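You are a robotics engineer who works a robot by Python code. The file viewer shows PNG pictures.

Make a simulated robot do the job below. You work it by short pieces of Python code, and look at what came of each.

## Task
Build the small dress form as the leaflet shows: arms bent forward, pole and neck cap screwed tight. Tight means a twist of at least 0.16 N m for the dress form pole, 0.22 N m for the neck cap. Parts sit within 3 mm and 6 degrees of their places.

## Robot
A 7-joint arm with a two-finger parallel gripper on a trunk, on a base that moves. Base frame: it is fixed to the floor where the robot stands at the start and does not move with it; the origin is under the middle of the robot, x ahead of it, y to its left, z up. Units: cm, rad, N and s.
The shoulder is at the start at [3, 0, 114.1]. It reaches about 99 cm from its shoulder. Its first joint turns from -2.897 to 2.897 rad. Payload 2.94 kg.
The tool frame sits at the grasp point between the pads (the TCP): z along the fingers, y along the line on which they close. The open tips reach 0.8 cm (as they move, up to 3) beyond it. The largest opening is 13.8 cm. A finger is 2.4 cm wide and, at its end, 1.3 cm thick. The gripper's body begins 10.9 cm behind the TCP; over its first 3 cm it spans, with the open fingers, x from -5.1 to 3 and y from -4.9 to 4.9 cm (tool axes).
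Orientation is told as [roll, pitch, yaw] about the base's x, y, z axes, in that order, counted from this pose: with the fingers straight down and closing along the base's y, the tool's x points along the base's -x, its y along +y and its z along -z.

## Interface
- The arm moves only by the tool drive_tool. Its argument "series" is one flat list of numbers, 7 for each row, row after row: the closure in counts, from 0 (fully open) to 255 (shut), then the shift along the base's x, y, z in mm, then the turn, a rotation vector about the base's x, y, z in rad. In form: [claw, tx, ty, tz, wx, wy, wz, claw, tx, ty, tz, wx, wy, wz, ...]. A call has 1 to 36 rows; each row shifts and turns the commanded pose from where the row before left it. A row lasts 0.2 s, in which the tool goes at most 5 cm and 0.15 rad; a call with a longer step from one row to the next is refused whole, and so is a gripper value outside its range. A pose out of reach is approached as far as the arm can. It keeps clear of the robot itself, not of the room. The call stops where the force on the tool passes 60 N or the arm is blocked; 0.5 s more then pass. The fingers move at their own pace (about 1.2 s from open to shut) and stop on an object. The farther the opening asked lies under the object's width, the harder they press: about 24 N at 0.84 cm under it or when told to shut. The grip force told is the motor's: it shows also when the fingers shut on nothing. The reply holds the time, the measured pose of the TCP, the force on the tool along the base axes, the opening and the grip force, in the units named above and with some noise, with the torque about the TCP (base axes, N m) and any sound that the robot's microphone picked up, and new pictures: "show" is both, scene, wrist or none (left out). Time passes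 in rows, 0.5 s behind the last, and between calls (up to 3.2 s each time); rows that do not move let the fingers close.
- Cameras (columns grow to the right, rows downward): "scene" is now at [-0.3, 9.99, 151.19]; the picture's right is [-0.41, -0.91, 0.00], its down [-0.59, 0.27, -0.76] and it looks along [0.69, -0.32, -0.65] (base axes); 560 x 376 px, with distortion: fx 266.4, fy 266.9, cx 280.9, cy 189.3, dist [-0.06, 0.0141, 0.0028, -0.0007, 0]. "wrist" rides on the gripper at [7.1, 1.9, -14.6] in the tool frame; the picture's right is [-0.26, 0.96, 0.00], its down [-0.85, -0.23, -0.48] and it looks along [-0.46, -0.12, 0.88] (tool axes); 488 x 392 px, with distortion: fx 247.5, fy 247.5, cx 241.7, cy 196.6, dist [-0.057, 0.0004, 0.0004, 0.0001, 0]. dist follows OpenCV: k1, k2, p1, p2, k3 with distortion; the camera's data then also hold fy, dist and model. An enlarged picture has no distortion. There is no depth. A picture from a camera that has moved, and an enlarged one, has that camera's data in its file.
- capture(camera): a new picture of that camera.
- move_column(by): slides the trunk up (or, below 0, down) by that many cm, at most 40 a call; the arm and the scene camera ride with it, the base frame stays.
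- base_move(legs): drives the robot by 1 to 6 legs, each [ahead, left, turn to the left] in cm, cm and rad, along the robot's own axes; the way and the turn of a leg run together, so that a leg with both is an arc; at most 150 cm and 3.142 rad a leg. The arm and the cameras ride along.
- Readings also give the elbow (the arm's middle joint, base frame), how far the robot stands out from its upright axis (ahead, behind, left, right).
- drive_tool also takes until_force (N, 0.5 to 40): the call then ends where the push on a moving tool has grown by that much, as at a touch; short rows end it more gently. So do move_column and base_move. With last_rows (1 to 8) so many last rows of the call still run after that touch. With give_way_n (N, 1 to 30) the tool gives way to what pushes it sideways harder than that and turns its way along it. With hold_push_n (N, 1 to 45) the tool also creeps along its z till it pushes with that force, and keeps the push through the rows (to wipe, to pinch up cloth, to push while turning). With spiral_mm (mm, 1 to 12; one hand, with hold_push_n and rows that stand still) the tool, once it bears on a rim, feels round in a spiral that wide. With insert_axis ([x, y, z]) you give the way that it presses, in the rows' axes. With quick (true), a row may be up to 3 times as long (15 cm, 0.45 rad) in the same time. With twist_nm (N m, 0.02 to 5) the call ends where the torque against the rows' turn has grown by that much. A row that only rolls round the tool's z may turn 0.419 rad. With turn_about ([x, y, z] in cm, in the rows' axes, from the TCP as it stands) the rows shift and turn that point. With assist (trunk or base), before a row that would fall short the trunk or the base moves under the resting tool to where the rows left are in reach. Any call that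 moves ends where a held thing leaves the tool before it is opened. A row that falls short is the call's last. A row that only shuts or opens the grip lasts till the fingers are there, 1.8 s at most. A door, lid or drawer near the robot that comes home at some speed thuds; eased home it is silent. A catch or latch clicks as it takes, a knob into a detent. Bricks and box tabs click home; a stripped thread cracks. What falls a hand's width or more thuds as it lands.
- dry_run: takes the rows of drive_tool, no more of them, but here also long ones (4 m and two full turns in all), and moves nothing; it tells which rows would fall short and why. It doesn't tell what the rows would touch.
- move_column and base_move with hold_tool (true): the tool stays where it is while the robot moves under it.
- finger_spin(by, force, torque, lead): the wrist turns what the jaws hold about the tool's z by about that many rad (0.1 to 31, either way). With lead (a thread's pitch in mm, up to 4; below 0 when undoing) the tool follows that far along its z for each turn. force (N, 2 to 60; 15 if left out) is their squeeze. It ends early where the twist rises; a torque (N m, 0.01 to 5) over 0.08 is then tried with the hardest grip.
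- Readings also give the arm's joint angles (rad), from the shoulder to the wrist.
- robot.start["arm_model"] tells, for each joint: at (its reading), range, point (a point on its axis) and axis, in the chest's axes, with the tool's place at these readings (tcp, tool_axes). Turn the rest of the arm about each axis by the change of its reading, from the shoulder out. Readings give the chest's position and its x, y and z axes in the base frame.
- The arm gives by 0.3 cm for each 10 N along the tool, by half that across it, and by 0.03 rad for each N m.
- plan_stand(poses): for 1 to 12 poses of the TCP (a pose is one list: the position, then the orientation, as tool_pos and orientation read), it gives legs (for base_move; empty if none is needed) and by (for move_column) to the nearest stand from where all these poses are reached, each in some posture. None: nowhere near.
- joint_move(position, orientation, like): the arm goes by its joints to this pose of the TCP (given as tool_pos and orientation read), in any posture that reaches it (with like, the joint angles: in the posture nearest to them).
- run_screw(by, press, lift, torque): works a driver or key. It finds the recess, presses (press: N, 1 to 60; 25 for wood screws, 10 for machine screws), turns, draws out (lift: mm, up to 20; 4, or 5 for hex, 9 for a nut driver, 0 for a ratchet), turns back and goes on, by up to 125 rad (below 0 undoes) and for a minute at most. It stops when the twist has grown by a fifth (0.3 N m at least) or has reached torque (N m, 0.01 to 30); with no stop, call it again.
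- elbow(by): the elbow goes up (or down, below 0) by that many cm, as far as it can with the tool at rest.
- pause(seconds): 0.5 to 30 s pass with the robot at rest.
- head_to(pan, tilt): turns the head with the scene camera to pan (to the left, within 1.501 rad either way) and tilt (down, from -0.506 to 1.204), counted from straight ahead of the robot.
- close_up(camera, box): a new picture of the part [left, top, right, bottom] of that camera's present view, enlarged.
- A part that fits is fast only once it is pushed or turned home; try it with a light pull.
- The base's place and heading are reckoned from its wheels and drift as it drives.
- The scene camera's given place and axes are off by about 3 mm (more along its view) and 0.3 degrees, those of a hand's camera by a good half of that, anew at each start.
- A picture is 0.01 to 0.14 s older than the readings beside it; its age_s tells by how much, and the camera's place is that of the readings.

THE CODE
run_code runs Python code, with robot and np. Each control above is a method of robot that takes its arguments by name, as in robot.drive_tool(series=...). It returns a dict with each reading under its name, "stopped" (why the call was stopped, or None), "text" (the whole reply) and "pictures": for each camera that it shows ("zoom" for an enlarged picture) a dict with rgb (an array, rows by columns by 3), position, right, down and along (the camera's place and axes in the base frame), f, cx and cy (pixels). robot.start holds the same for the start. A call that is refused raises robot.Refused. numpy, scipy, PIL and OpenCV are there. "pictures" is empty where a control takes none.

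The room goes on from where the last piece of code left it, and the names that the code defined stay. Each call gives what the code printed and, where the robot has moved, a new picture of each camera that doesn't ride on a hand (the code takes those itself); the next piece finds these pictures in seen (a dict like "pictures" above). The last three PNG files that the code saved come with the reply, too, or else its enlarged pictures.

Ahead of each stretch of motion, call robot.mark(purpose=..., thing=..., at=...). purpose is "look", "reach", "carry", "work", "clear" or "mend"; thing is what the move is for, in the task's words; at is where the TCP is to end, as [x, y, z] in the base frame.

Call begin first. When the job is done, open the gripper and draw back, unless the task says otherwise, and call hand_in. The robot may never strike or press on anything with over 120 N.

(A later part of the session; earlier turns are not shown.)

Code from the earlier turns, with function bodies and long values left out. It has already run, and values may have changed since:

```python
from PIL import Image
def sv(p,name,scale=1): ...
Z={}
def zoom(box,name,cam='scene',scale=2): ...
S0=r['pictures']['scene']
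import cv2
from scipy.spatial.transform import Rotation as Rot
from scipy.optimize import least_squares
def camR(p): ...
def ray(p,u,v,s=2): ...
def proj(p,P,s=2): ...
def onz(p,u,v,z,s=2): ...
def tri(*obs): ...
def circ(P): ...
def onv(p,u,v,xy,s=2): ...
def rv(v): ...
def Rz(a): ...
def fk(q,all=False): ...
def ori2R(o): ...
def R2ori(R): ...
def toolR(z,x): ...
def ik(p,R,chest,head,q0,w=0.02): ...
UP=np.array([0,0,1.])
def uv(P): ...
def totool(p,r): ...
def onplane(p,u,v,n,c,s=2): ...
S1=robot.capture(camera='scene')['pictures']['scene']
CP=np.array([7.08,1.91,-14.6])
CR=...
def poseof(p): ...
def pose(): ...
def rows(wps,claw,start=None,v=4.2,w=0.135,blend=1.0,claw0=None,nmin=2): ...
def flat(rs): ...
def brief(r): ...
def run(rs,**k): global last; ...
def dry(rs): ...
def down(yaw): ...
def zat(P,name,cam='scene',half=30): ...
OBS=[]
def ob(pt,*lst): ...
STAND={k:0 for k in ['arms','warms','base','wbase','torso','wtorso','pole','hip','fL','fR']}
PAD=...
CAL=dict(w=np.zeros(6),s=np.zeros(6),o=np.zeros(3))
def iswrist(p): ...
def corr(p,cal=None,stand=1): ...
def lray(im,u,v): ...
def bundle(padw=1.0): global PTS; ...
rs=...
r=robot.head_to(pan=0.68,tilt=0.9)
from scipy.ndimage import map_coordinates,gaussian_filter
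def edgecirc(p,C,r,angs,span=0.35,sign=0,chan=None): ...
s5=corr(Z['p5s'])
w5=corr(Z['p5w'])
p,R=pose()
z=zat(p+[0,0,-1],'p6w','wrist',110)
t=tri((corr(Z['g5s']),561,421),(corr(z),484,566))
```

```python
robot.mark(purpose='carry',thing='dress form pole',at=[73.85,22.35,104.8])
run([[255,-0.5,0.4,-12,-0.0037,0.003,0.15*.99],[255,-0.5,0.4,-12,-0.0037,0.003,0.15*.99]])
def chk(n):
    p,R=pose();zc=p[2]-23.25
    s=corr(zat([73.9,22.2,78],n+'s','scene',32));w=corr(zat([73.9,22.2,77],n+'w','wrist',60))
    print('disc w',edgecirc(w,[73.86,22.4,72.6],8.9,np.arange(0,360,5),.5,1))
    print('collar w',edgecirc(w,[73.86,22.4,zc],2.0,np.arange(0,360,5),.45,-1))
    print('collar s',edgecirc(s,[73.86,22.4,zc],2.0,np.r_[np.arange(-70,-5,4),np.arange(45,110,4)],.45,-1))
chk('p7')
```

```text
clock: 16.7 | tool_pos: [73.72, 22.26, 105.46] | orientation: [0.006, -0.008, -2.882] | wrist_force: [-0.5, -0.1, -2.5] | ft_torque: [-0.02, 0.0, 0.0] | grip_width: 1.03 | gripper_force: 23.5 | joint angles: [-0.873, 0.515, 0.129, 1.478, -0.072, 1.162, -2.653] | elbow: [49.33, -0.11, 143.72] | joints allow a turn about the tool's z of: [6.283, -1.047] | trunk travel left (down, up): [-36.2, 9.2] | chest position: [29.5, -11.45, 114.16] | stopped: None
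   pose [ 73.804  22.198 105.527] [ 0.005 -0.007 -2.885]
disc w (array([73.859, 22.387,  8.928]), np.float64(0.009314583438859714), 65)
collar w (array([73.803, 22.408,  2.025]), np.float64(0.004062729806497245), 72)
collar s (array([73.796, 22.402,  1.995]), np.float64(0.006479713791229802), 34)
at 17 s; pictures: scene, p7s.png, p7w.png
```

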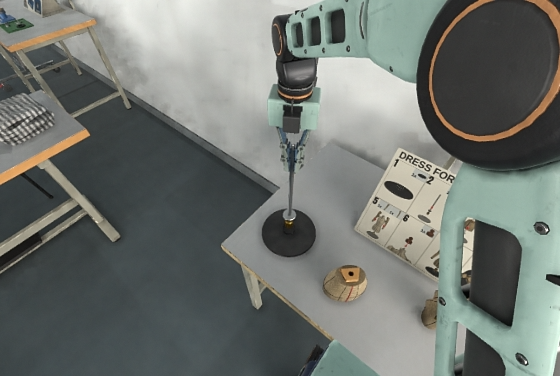

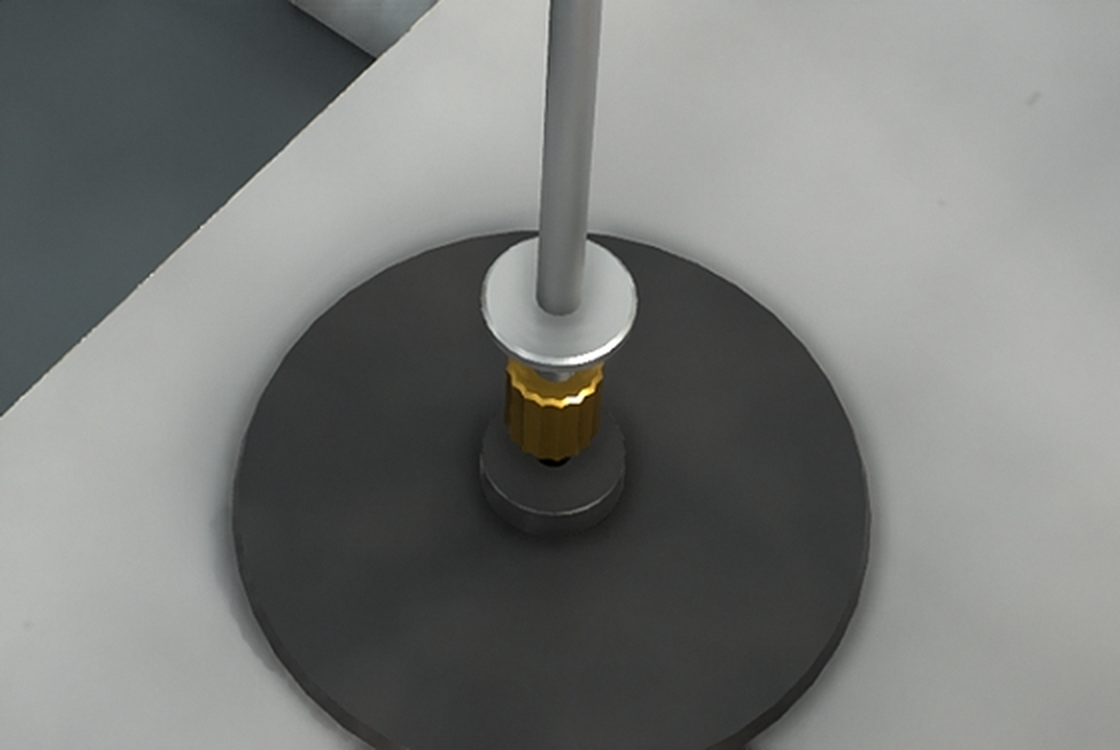

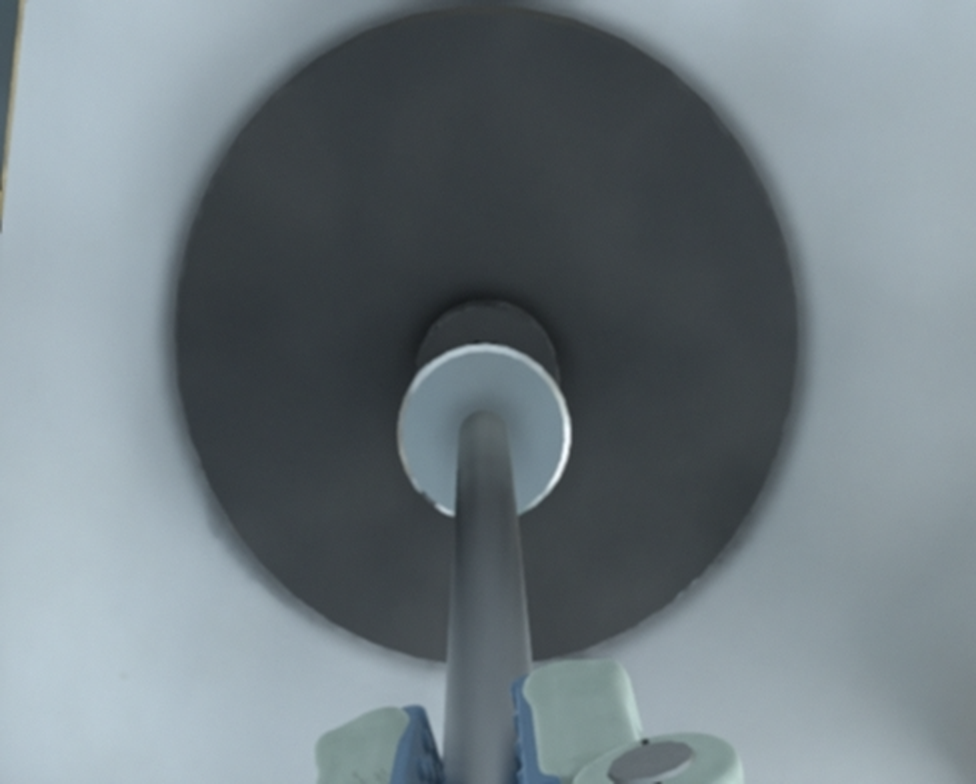

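```python
run([[255,0.4,-0.5,-2,0,0,0]]+[[255,0,0,-1.5,0,0,0]]*11,until_force=4)
chk('p8')
```

```text
clock: 18.6 | tool_pos: [73.7, 22.29, 104.78] | orientation: [0.005, -0.009, -2.886] | wrist_force: [-1.3, 0.6, -3.2] | ft_torque: [0.02, 0.01, 0.03] | grip_width: 1.03 | gripper_force: 23.5 | joint angles: [-0.871, 0.522, 0.131, 1.491, -0.073, 1.145, -2.649] | elbow: [49.35, -0.04, 143.56] | joints allow a turn about the tool's z of: [6.283, -1.047] | trunk travel left (down, up): [-36.2, 9.2] | chest position: [29.5, -11.44, 114.16] | stopped in row 7: the force on the tool changed by as much as was asked; the commanded pose now lies on the row's line, as far along as the tool got | stopped: stopped in row 7: the force on the tool changed by as much as was asked; the commanded pose now lies on the row's line, as far along as the tool got
   pose [ 73.684  22.333 104.687] [ 0.005 -0.009 -2.887]
disc w (array([73.809, 22.462,  8.913]), np.float64(0.011344091205538476), 63)
collar w (array([73.7  , 22.422,  2.024]), np.float64(0.004921763135679935), 72)
collar s (array([73.799, 22.353,  1.987]), np.float64(0.005334585917692314), 34)
at 19 s; pictures: scene, p8s.png, p8w.png
```

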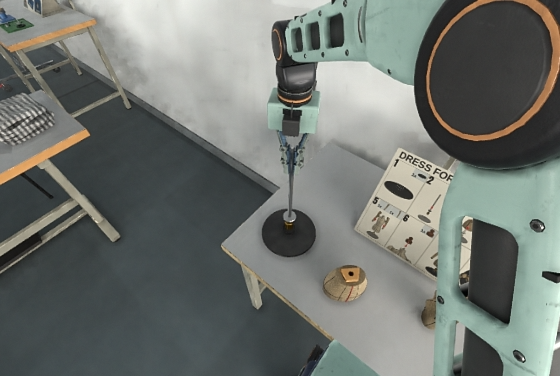

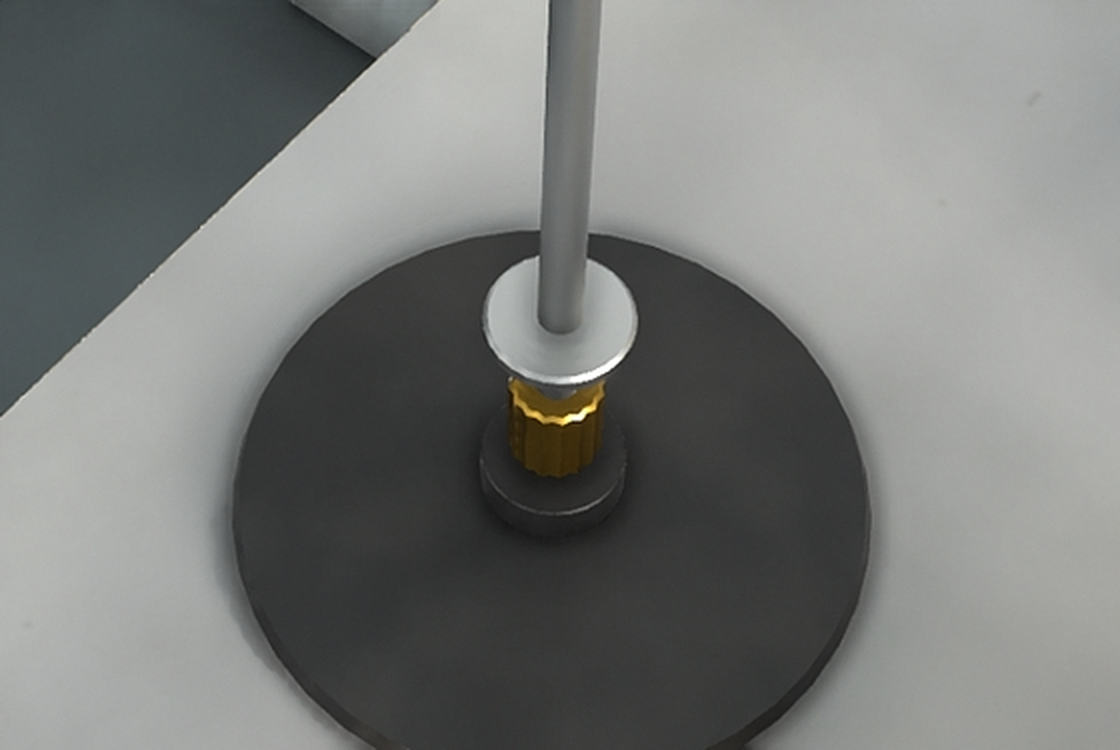

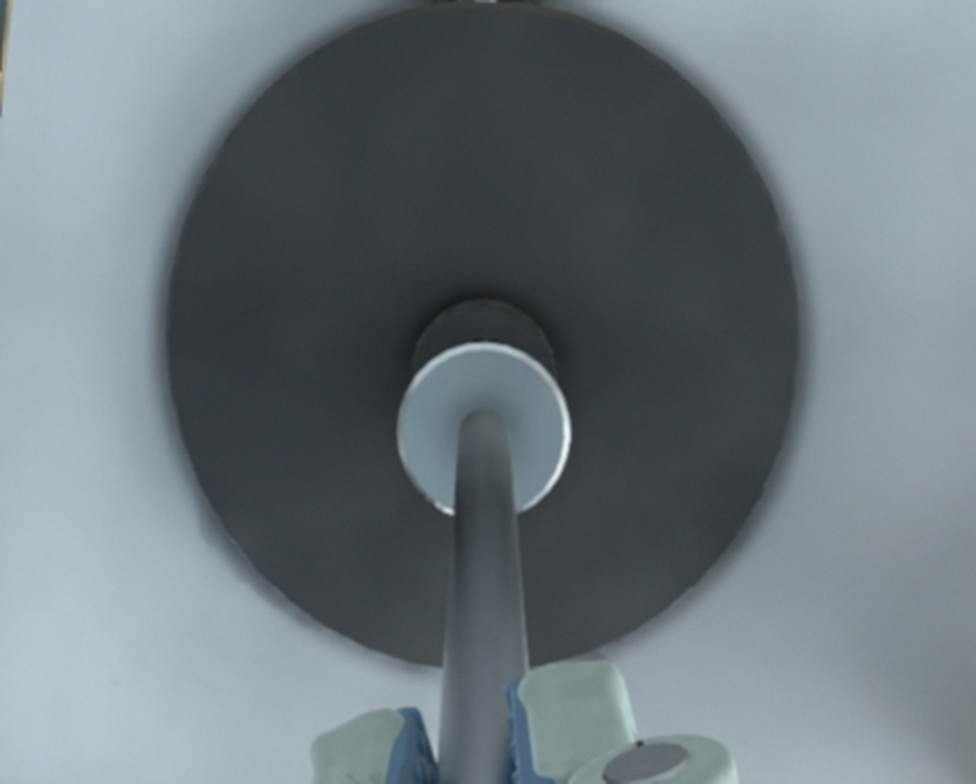

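```python
robot.mark(purpose='work',thing='dress form pole',at=[73.8,22.35,103.8])
run([[255,0.2,0.2,0,0,0,0]]*3+[[255,0,0,0,0,0,-0.148]]*14,hold_push_n=6,twist_nm=0.2)
chk('p9')
```

```text
clock: 22.6 | tool_pos: [73.71, 22.39, 104.74] | orientation: [0.01, -0.013, 1.33] | wrist_force: [-0.9, -0.4, 2.2] | ft_torque: [-0.01, 0.03, 0.04] | grip_width: 1.03 | gripper_force: 23.7 | joint angles: [-1.108, 0.524, -0.216, 1.501, 0.136, 1.127, -0.735] | elbow: [46.71, 2.77, 143.89] | joints allow a turn about the tool's z of: [4.363, -2.967] | trunk travel left (down, up): [-36.2, 9.2] | chest position: [29.48, -11.41, 114.18] | stopped: None
   pose [ 73.899  22.325 104.645] [ 0.008 -0.014  1.327]
disc w (array([73.965, 22.18 ,  8.917]), np.float64(0.013387532402554747), 64)
collar w (array([73.98 , 22.286,  2.026]), np.float64(0.006459975846805577), 72)
collar s (array([73.786, 22.327,  1.992]), np.float64(0.006177572634410766), 34)
at 23 s; pictures: scene, p9s.png, p9w.png
```

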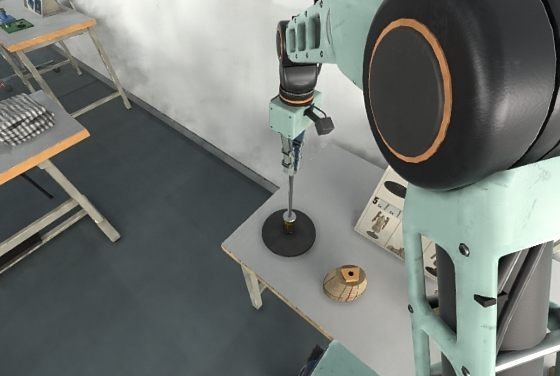

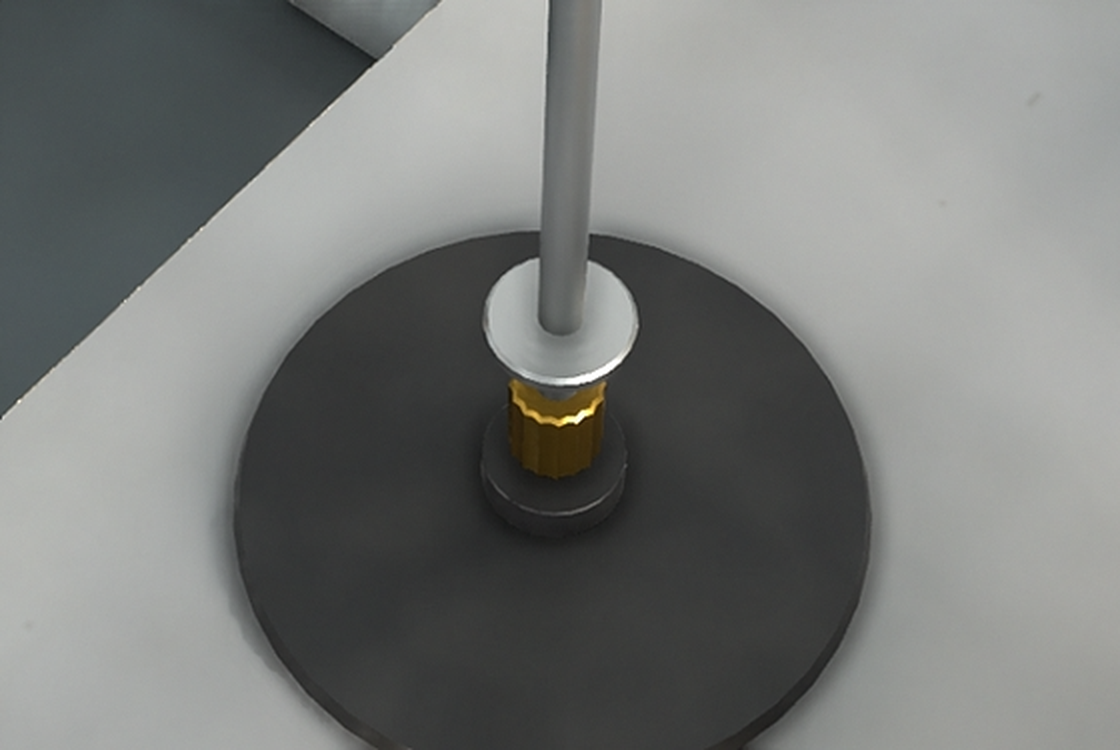

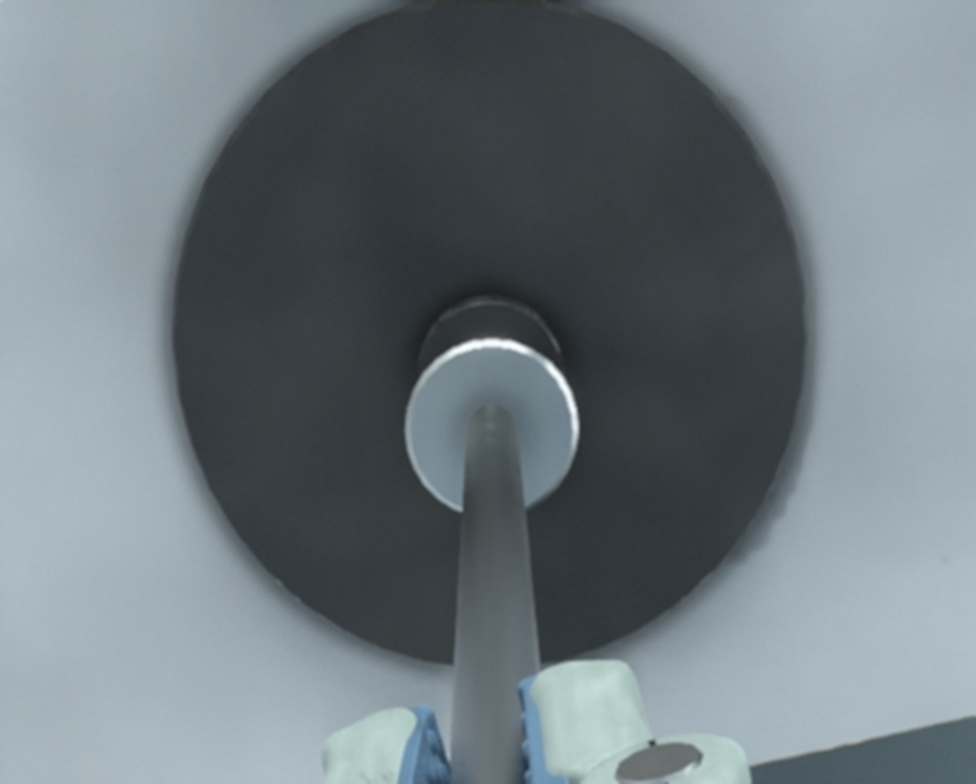

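```python
run([[255,0.02,0,0,-0.006/25,0.009/25,-0.148]]*25,hold_push_n=6,twist_nm=0.2)
chk('p10')
```

```text
clock: 28.0 | tool_pos: [73.71, 22.29, 104.66] | orientation: [0.003, -0.009, -2.372] | wrist_force: [-2.2, -1.7, 4.3] | ft_torque: [-0.02, 0.06, 0.02] | grip_width: 1.03 | gripper_force: 24.4 | joint angles: [-1.553, 0.691, -0.908, 1.491, 0.552, 1.241, 2.679] | elbow: [42.0, 10.71, 140.65] | joints allow a turn about the tool's z of: [0.524, -6.283] | trunk travel left (down, up): [-36.2, 9.2] | chest position: [29.47, -11.41, 114.18] | stopped: None
   pose [ 73.802  22.242 104.537] [ 0.006 -0.01  -2.376]
disc w (array([73.855, 22.371,  8.916]), np.float64(0.013184085557714553), 63)
collar w (array([73.764, 22.293,  2.027]), np.float64(0.003638244116228373), 72)
collar s (array([74.171, 22.573,  1.756]), np.float64(0.20632261035354338), 34)
at 28 s; pictures: scene, p10s.png, p10w.png
```

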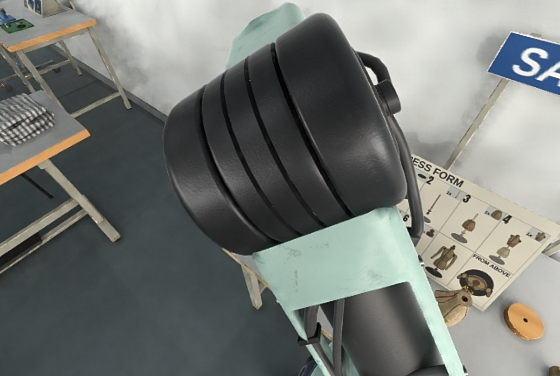

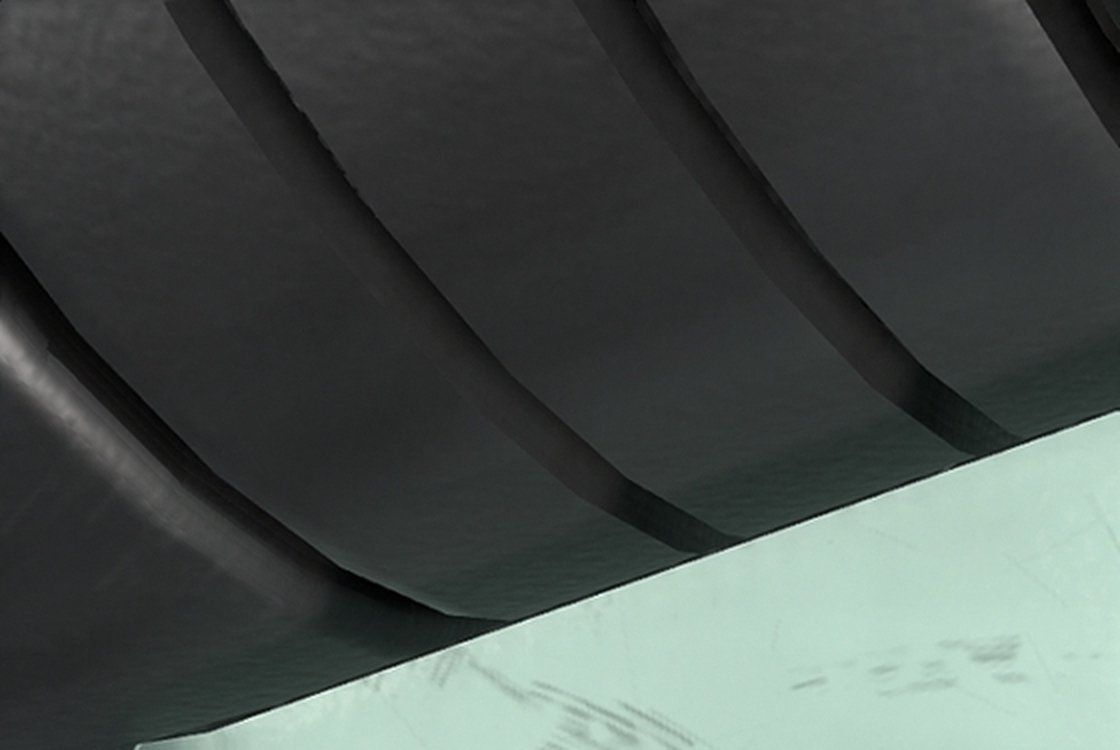

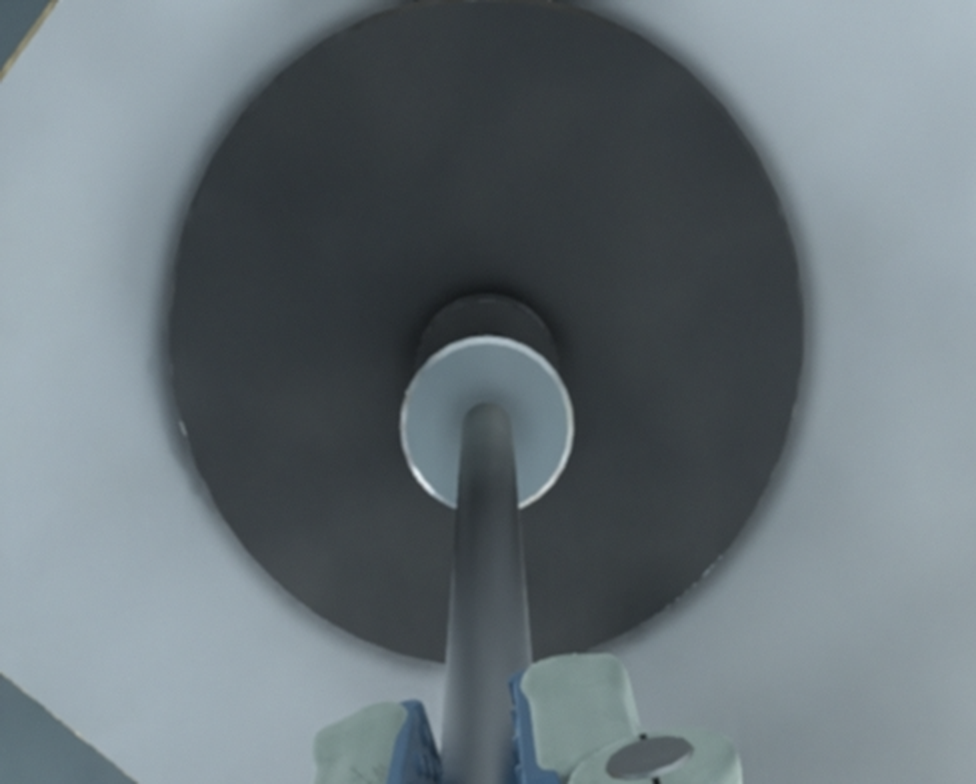

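```python
run([[255,0.2,0.2,1.5,-0.001,0.002,0],[255,0.2,0.2,1.2,-0.001,0.002,0],[255,0,0,1.0,-0.001,0.002,0]]+[[255,0,0,0,0,0,0]]*3)
```

```text
clock: 29.2 | tool_pos: [73.73, 22.31, 104.66] | orientation: [0.007, -0.014, -2.372] | wrist_force: [-1.4, -1.9, -3.3] | mean force: [-2.16, -1.51, -4.14] | ft_torque: [-0.05, 0.05, 0.05] | grip_width: 1.03 | gripper_force: 23.8 | joint angles: [-1.55, 0.695, -0.906, 1.484, 0.55, 1.25, 2.681] | elbow: [41.99, 10.77, 140.79] | joints allow a turn about the tool's z of: [0.524, -6.283] | trunk travel left (down, up): [-36.2, 9.2] | chest position: [29.52, -11.38, 114.18] | stopped: None
   pose [ 73.764  22.244 104.572] [ 0.005 -0.015 -2.375]
at 29 s; pictures: scene
```

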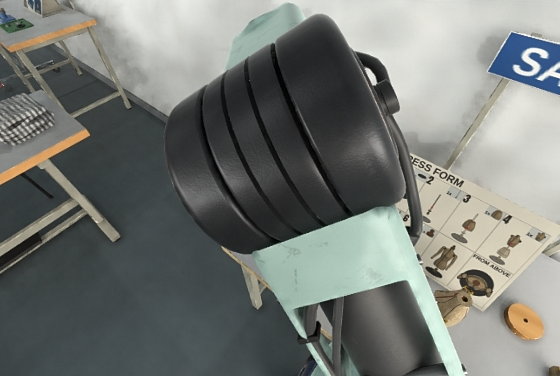

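```python
p,R=pose();yaw=R2ori(R)[2];e=Rot.from_matrix(down(yaw)@R.T).as_rotvec();print(e)
run([[215,-0.6,-0.5,-0.5,0,0,0],[215,-0.6,-0.5,0,*e]]+[[215,0,0,0,0,0,0.40]]*14)
p,R=pose();z=zat(p+[0,0,-1],'p11w','wrist',110);s=zat([73.9,22.2,78],'p11s','scene',32);g=zat([73.9,22.2,108],'g11s','scene',32)
```

```text
[ 0.014 -0.008 -0.   ]
clock: 33.1 | tool_pos: [73.62, 22.19, 104.56] | orientation: [-0.001, 0.008, -3.046] | wrist_force: [0.8, 0.5, -0.4] | ft_torque: [0.02, 0.02, 0.01] | grip_width: 2.17 | gripper_force: 0.1 | joint angles: [-0.77, 0.52, 0.272, 1.508, -0.152, 1.126, -2.429] | elbow: [50.1, -1.55, 143.84] | joints allow a turn about the tool's z of: [6.283, -1.222] | trunk travel left (down, up): [-36.2, 9.2] | chest position: [29.5, -11.37, 114.13] | stopped: None
   pose [ 73.781  22.192 104.584] [-0.     0.007 -3.049]
at 33 s; pictures: scene, p11w.png, p11s.png, g11s.png
```

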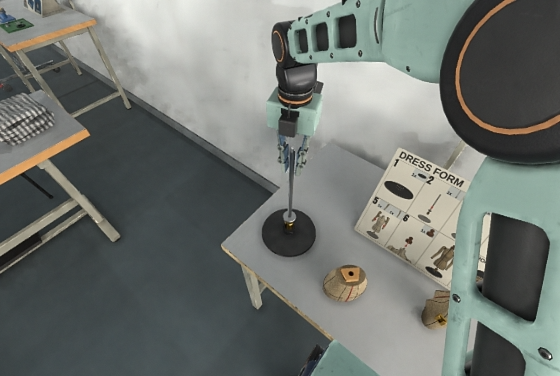

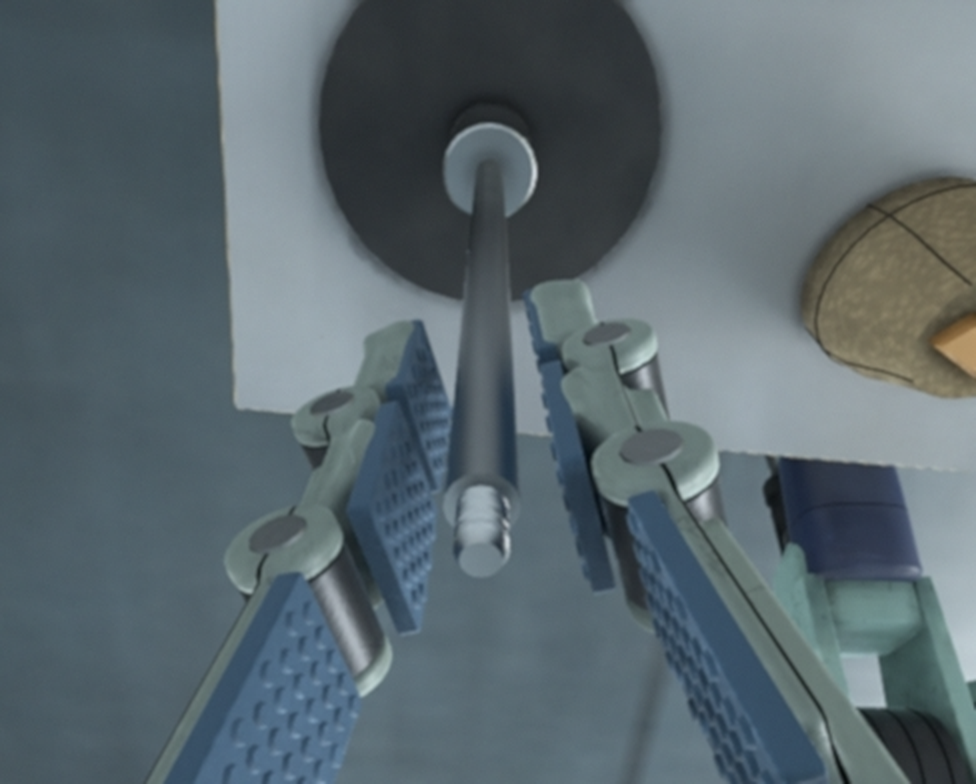

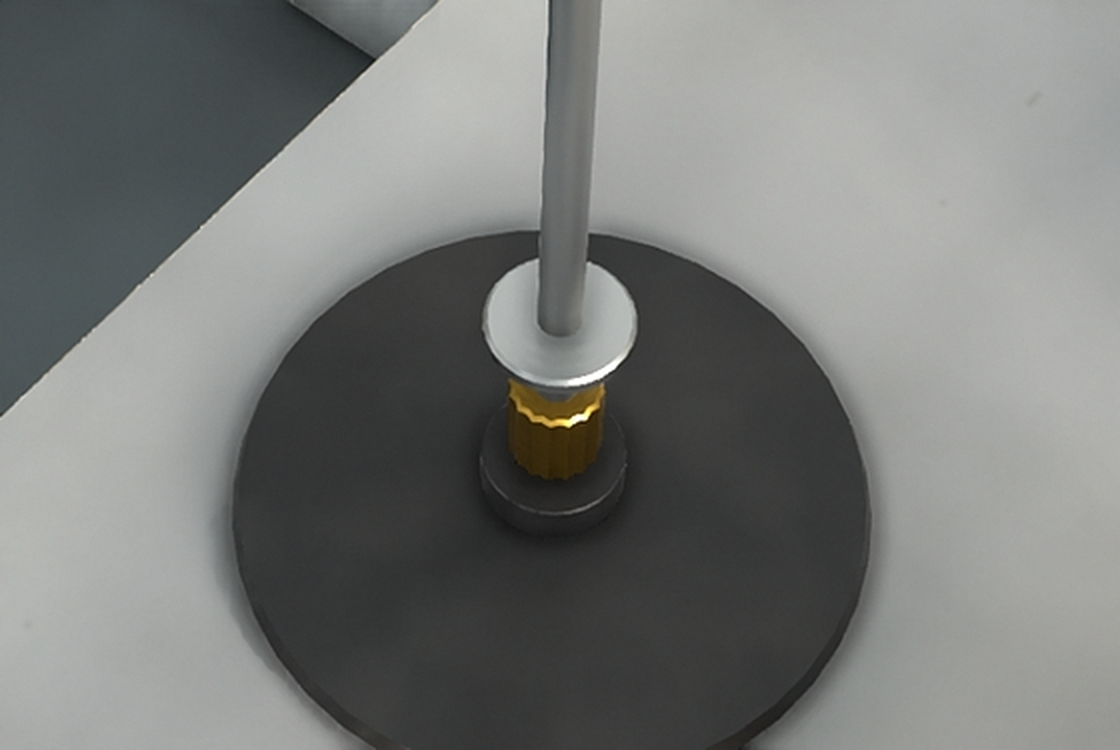

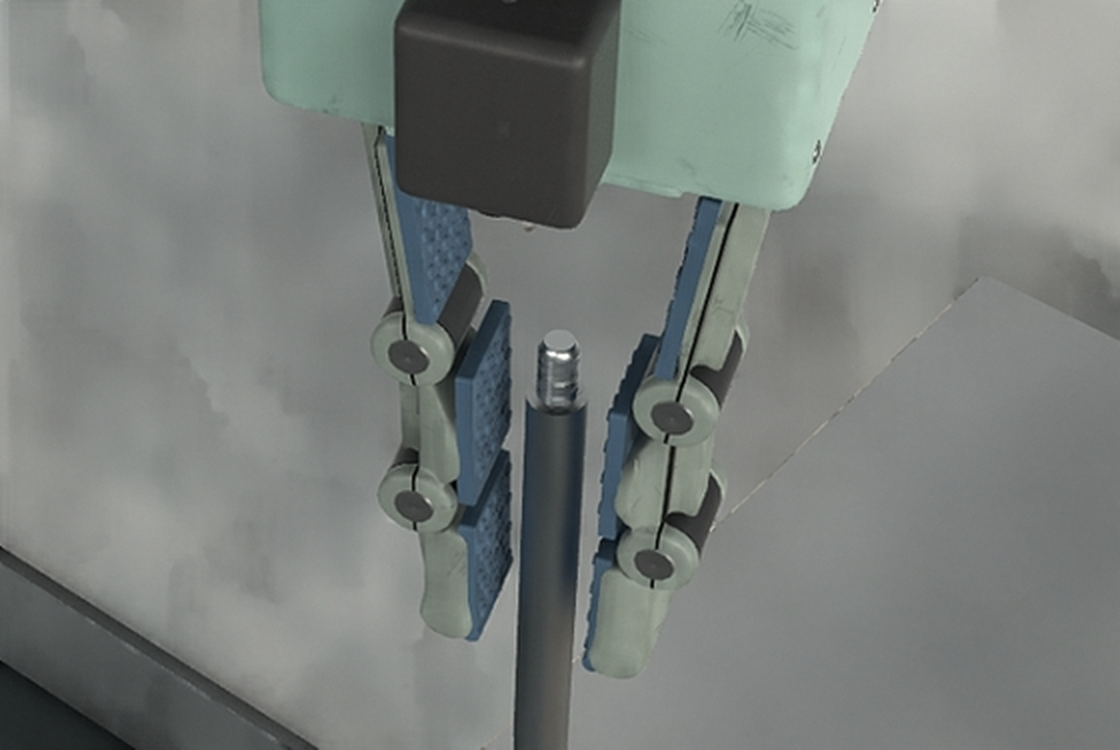

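```python
p,R=pose()
t=tri((corr(Z['g11s']),560,340),(corr(Z['p11w']),481,559));c=tri((corr(Z['p11s']),560,320),(corr(Z['p11w']),490,172))
print(t,c,R.T@(t[0]-p),R.T@(c[0]-p))
```

```text
(array([ 73.769,  22.307, 109.393]), array([0.085, 0.085])) (array([73.833, 22.289, 81.269]), array([0.058, 0.058])) [ 0.031 -0.117 -4.81 ] [-0.096 -0.082 23.315]
at 33 s; pictures: none, as the robot has not moved
```

```python
e=Rot.from_matrix(down(R2ori(R)[2])@R.T).as_rotvec()*0.7
robot.mark(purpose='work',thing='dress form pole',at=[73.8,22.3,103.8])
run([[220,0.3,1.0,0,*e]])
last=robot.finger_spin(by=30,force=18,torque=0.24,lead=1.25);brief(last)
p,R=pose();print(p);s=zat([73.9,22.2,78],'p12s','scene',32)
```

```text
clock: 33.7 | tool_pos: [73.57, 22.23, 104.53] | orientation: [0.003, -0.004, -3.053] | wrist_force: [-0.2, 0.0, 0.7] | ft_torque: [-0.01, -0.03, -0.02] | grip_width: 1.89 | gripper_force: 0.0 | joint angles: [-0.773, 0.529, 0.272, 1.497, -0.148, 1.14, -2.423] | elbow: [50.22, -1.19, 143.66] | joints allow a turn about the tool's z of: [6.283, -1.222] | trunk travel left (down, up): [-36.2, 9.2] | chest position: [29.51, -11.39, 114.13] | stopped: None
   pose [ 73.675  22.235 104.681] [ 0.001 -0.003 -3.055]
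clock: 75.9 | tool_pos: [73.68, 22.37, 104.27] | orientation: [0.004, 0.011, 0.423] | wrist_force: [-0.2, 0.0, 0.0] | mean force: [-0.25, -0.13, -0.03] | ft_torque: [0.03, 0.03, -0.04] | grip_width: 1.89 | gripper_force: 0.1 | joint angles: [-0.833, 0.534, 0.18, 1.492, -0.094, 1.134, 0.342] | elbow: [49.83, -0.16, 143.46] | trunk travel left (down, up): [-36.1, 9.2] | chest position: [29.53, -11.46, 114.12] | fingers rolled: 19.565 | strokes: 8 | stopped: the twist at the wrist rose to the torque asked for | stopped: the twist at the wrist rose to the torque asked for
[ 73.813  22.304 104.235]
at 76 s; pictures: scene, p12s.png
```

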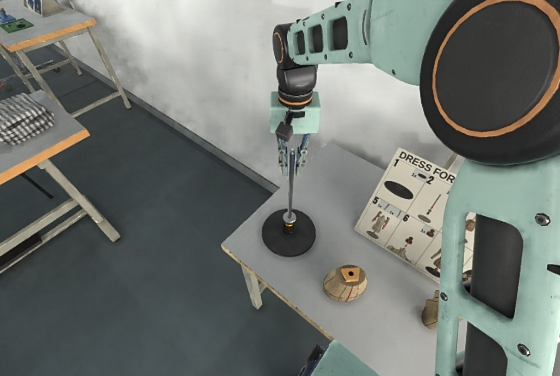

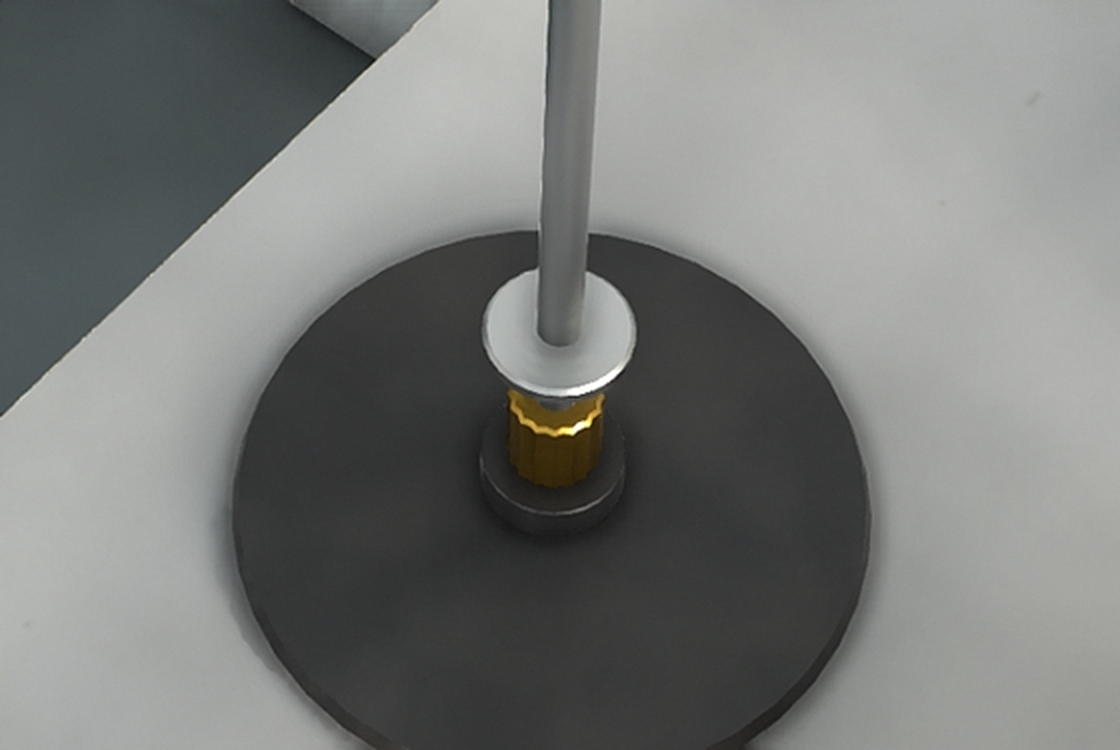

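```python
s=zat([73.8,22.3,76],'p13s','scene',14)
im=(np.clip(s['rgb']/255.,0,1)**0.55*255).astype(np.uint8);im=cv2.resize(im,None,fx=2,fy=2,interpolation=cv2.INTER_CUBIC)
sc=corr(s)
for r_,z_ in [(1.94,74.75),(1.27,74.75),(1.27,77.2)]:
    for a in np.arange(0,6.28,.2):
        u,v=proj(sc,[73.794+r_*np.cos(a),22.334+r_*np.sin(a),z_])[0];cv2.circle(im,(int(u),int(v)),1,(255,0,0),-1)
Image.fromarray(im).save('p13s.png')
g=zat([73.9,22.2,108],'g13s','scene',32);z=zat(p+[0,0,-1],'p13w','wrist',110)
```

```text
at 76 s; pictures: p13s.png, g13s.png, p13w.png
```

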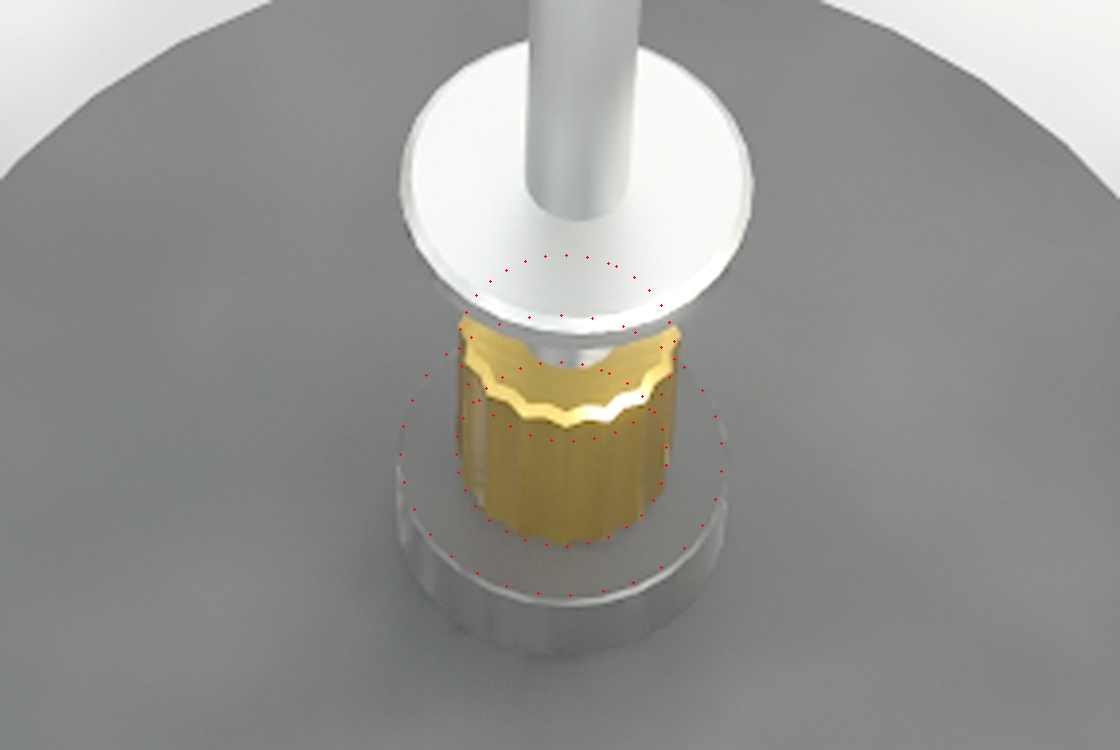

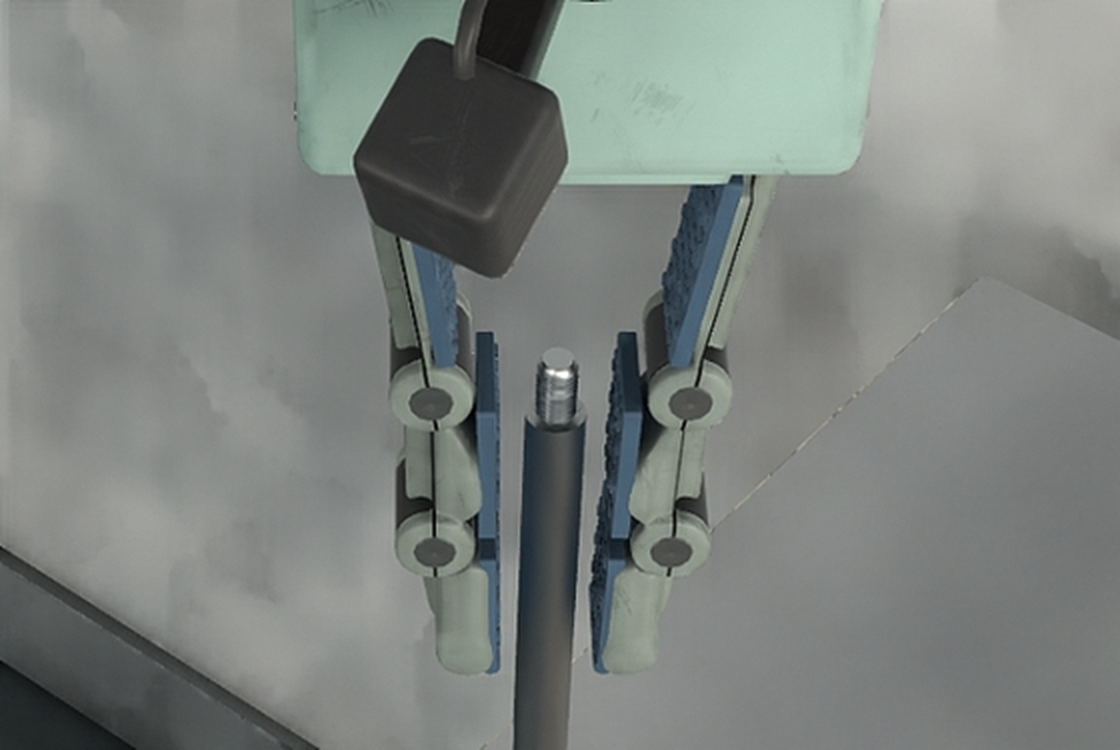

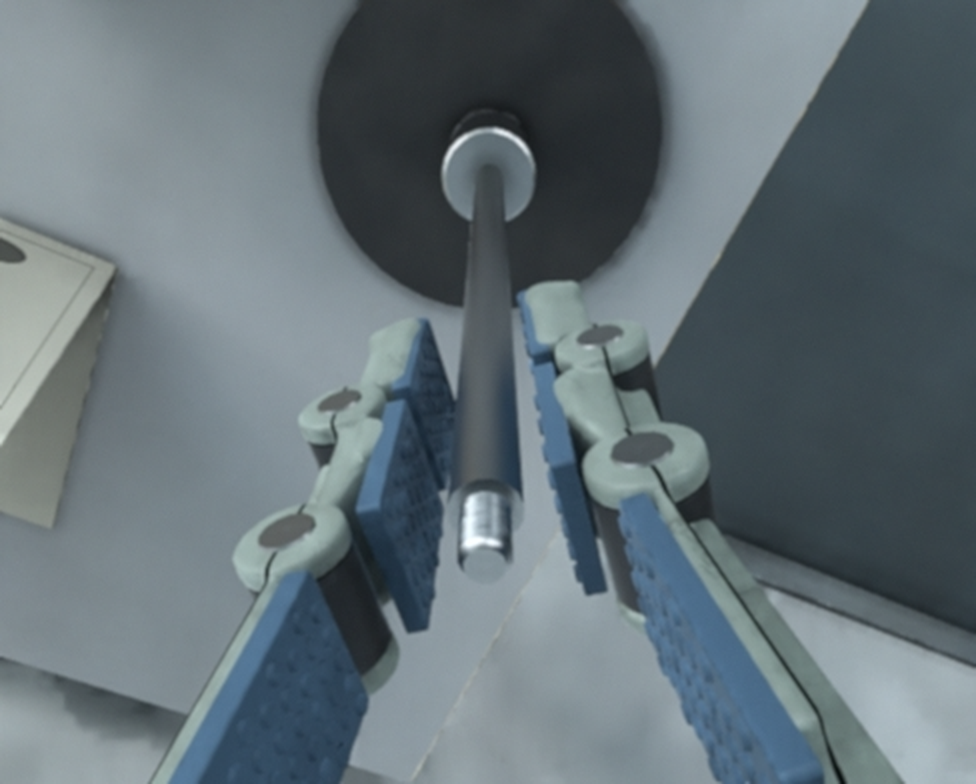

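```python
ob('hole',('p5s',553,450));ob('hiphole',('h5s',593,317));ob('hipredb',('h5s',532,652));ob('hipredt',('h5s',613,467))
ob('hoopf',('hip',644,506),('h5s',558,610),('h2w',582,75));ob('hoopl',('hip',381,575),('h5s',269,458))
ob('hiptl',('hip',398,357),('h5s',401,343),('h2w',854,271));ob('hiptr',('hip',625,177),('h5s',767,321),('h2w',580,273));ob('hiptb',('hip',440,214),('h5s',555,209),('h2w',672,357))
ob('top5',('g5s',561,421),('p6w',490,566));ob('col5',('p5s',564,238),('p5w',479,441))
ob('top11',('g11s',560,340),('p11w',481,559));ob('col11',('p11s',560,320),('p11w',490,172))
ob('top13',('g13s',558,358),('p13w',484,566));ob('col13',('p12s',559,330),('p13w',488,176))
def shotkey(p): return (iswrist(p),)+tuple(np.round(p['position'],2))
SH={}
def bundle(show=(),sw=(0.06,0.0012),ss=(0.03,0.0006)):
    global PTS
    from scipy.sparse import lil_matrix
    names=sorted({o[0] for o in OBS});P0=np.array([tri(*[(Z[o[1]],o[2],o[3]) for o in OBS if o[0]==n])[0] for n in names])
    shots=sorted({shotkey(Z[o[1]]) for o in OBS});ns=len(shots);npt=len(names)
    I=np.array([names.index(o[0]) for o in OBS]);S=np.array([shots.index(shotkey(Z[o[1]])) for o in OBS]);Wm=np.array([iswrist(Z[o[1]]) for o in OBS]);S0m=np.array([STAND.get(o[1],1)==0 for o in OBS])
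    T=np.array([Z[o[1]]['position'] for o in OBS]);RR=np.array([camR(Z[o[1]]) for o in OBS]);Dd=np.array([lray(*o[1:]) for o in OBS])
    pp=[(g,k,sx,sy,lray(im,u,v)) for im,g,k,sx,sy,u,v in PAD]
    sig=np.array([[(sw if s[0] else ss)[0]]*3+[(sw if s[0] else ss)[1]]*3 for s in shots])
    def f(x):
        ew,es,eo,pd=x[:6],x[6:12],x[12:15],x[15:22];P=x[22:22+3*npt].reshape(-1,3);sh=x[22+3*npt:].reshape(-1,6)
        e=np.where(Wm[:,None],ew,es)+sh[S];t=T+np.einsum('nij,nj->ni',RR,e[:,:3]);R=RR@Rot.from_rotvec(e[:,3:]).as_matrix();G=Rz(eo[2])
        t[S0m]=t[S0m]@G.T+np.r_[eo[:2],0];R[S0m]=G@R[S0m]
        c=np.einsum('nji,nj->ni',R,P[I]-t);res=((c/np.linalg.norm(c,axis=1)[:,None]-Dd)/np.where(Wm,0.0008,0.0005)[:,None]).ravel();r2=[];Rw=CR@rv(ew[3:])
        for g,k,sx,sy,d in pp:
            c=Rw.T@(np.array([sx*pd[6],sy*pd[g],pd[2+k]])-CP-CR@ew[:3]);r2+=list((c/np.linalg.norm(c)-d)/0.003)
        return np.r_[res,r2,ew[:3]/.17,ew[3:]/.003,es[:3]/[.3,.3,.5],es[3:]/.005,eo/[.5,.5,.01],(pd[:2]-[6.9,2.26])/.08,(pd[2:]-[.8,-2.8,2.7,-.8,1.15])/.2,(sh/sig).ravel()]
    s=least_squares(f,np.r_[np.zeros(15),6.9,2.26,.7,-2.8,2.7,-.8,1.15,P0.ravel(),np.zeros(6*ns)],x_scale='jac')
    x=s.x;sd=np.sqrt(np.diag(np.linalg.inv(s.jac.T@s.jac)))
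    CAL.update(w=x[:6],s=x[6:12],o=x[12:15]);PTS=dict(zip(names,x[22:22+3*npt].reshape(-1,3)));SH.update(zip(shots,x[22+3*npt:].reshape(-1,6)))
    print('cost',2*s.cost,'n',2*len(OBS));print('w',x[:3],x[3:6]*1e3,'sd',sd[:3],sd[3:6]*1e3);print('s',x[6:9],x[9:12]*1e3,'sd',sd[6:9],sd[9:12]*1e3)
    rr=np.linalg.norm(s.fun[:3*len(OBS)].reshape(-1,3),axis=1)
    for i,n in enumerate(names):
        q=[round(float(r),1) for r,o in zip(rr,OBS) if o[0]==n]
        if not show or n in show or max(q)>3:print(n,PTS[n],sd[22+3*i:25+3*i],q)
def corr(p,stand=1):
    e=(CAL['w'] if iswrist(p) else CAL['s'])+SH.get(shotkey(p),0);R=camR(p);t=np.array(p['position'])+R@e[:3];R=R@rv(e[3:])
    if stand==0:
        G=Rz(CAL['o'][2]);t=G@t+np.r_[CAL['o'][:2],0];R=G@R
    q=dict(p);q.update(position=t,right=R[:,0],down=R[:,1],along=R[:,2]);return q
bundle()
a=corr(S0,0);b=corr(S1)
for n,q0,q1 in [('TL',(410,272),(127,216)),('TR',(614,261),(271,180)),('BR',(623,401),(286,263)),('BL',(427,417),(159,308))]:
    P=tri((a,*q0),(b,*q1,1))[0];print(n,P,uv(P))
```

```text
cost 57.57486484096588 n 156
w [0.101 0.1   0.122] [-2.79  -4.063  1.188] sd [0.028 0.047 0.112] [1.311 1.364 1.229]
s [-0.01  -0.295  0.003] [ 1.307 -0.397 -1.554] sd [0.101 0.149 0.109] [1.763 1.492 1.108]
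cap [ 49.967 -41.374  76.279] [0.063 0.055 0.139] [2.0, 0.4, 1.1, 0.4, 0.3]
col11 [73.842 22.244 81.485] [0.078 0.064 0.204] [0.3, 0.2]
col13 [73.822 22.276 81.06 ] [0.124 0.074 0.301] [0.0, 0.0]
col5 [74.119 22.379 84.867] [0.077 0.064 0.193] [0.0, 0.0]
collar [ 73.45  -47.944  80.071] [0.072 0.059 0.147] [0.5, 0.8, 0.3, 0.7, 0.3]
hiphole [63.04   0.653 83.342] [0.078 0.054 0.159] [0.2, 0.1, 0.2]
hipredb [59.61  -1.084 72.302] [0.078 0.059 0.175] [0.7, 0.4, 0.7]
hipredt [60.423 -0.671 82.435] [0.075 0.053 0.159] [0.5, 0.6, 0.6]
hiptb [65.589  1.965 82.387] [0.082 0.055 0.162] [0.6, 0.5, 0.3]
hiptl [61.198  4.251 82.435] [0.079 0.055 0.165] [0.2, 0.1, 0.3]
hiptr [64.889 -2.936 82.448] [0.077 0.054 0.156] [0.8, 0.6, 0.3]
hole [73.895 22.31  74.857] [0.115 0.086 0.199] [0.7, 0.5, 0.2, 0.4]
hoopf [59.673 -1.093 75.332] [0.076 0.057 0.17 ] [0.4, 0.2, 0.2]
hoopl [60.233  6.017 75.5  ] [0.123 0.061 0.246] [0.5, 0.4]
neck [ 65.416 -24.78   88.014] [0.061 0.048 0.133] [0.5, 0.2, 0.3]
neckred [ 66.307 -23.323  87.989] [0.062 0.048 0.134] [0.2, 0.3, 0.4]
ptop [ 73.453 -47.885 107.98 ] [0.062 0.043 0.12 ] [0.2, 0.3, 0.4, 0.2]
slotbl [ 59.579 -22.58   82.245] [0.086 0.054 0.162] [0.9, 0.4, 0.6]
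slotbr [ 60.714 -20.723  82.189] [0.088 0.053 0.163] [0.8, 0.4, 0.4]
tab1 [ 63.397 -54.226  75.191] [0.077 0.07  0.149] [0.1, 0.6, 1.0, 0.3, 0.3, 0.2]
tab2 [ 56.491 -70.684  75.259] [0.127 0.17  0.217] [0.2, 0.1, 0.4, 0.3]
top11 [ 73.862  22.254 109.509] [0.07  0.051 0.124] [0.1, 0.0]
top13 [ 74.028  22.335 108.908] [0.249 0.08  0.324] [0.2, 0.1]
top5 [ 73.933  22.109 112.892] [0.069 0.051 0.119] [0.2, 0.1]
tsb [ 61.983 -22.722  72.008] [0.099 0.062 0.187] [0.6, 0.3, 0.3]
TL [96.911 -1.205 99.56 ] [93.771 24.5  ]
TR [ 83.907 -40.442  99.755] [ 91.621 -16.78 ]
BR [ 72.303 -37.784  71.581] [ 79.727 -17.289]
BL [83.845  2.892 72.84 ] [80.086 24.991]
at 76 s; pictures: none, as the robot has not moved
```

```python
def slant(az,el):
    d=np.array([np.cos(az),np.sin(az),0]);return toolR(d*np.cos(el)-UP*np.sin(el),UP)
AZ=np.radians(117.2);RH=slant(AZ,np.radians(42));GH=np.array([63.04,0.655,75.3])-RH[:,2]*0.4
pre=GH-RH[:,2]*5+UP*4;print(GH,pre)
p,R=pose()
rs=rows([(p+[0,0,10.5],down(0.2)),([71,10,113],slant(np.radians(155),np.radians(72))),([67,-3,96],slant(AZ,np.radians(48))),(pre,RH)],40,claw0=220)
dry(rs)
robot.mark(purpose='clear',thing='dress form pole',at=[73.8,22.3,114.5]);
```

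```text
[63.176  0.391 75.568] [64.874 -2.914 82.913]
19 every row is in reach
at 76 s; pictures: scene
```

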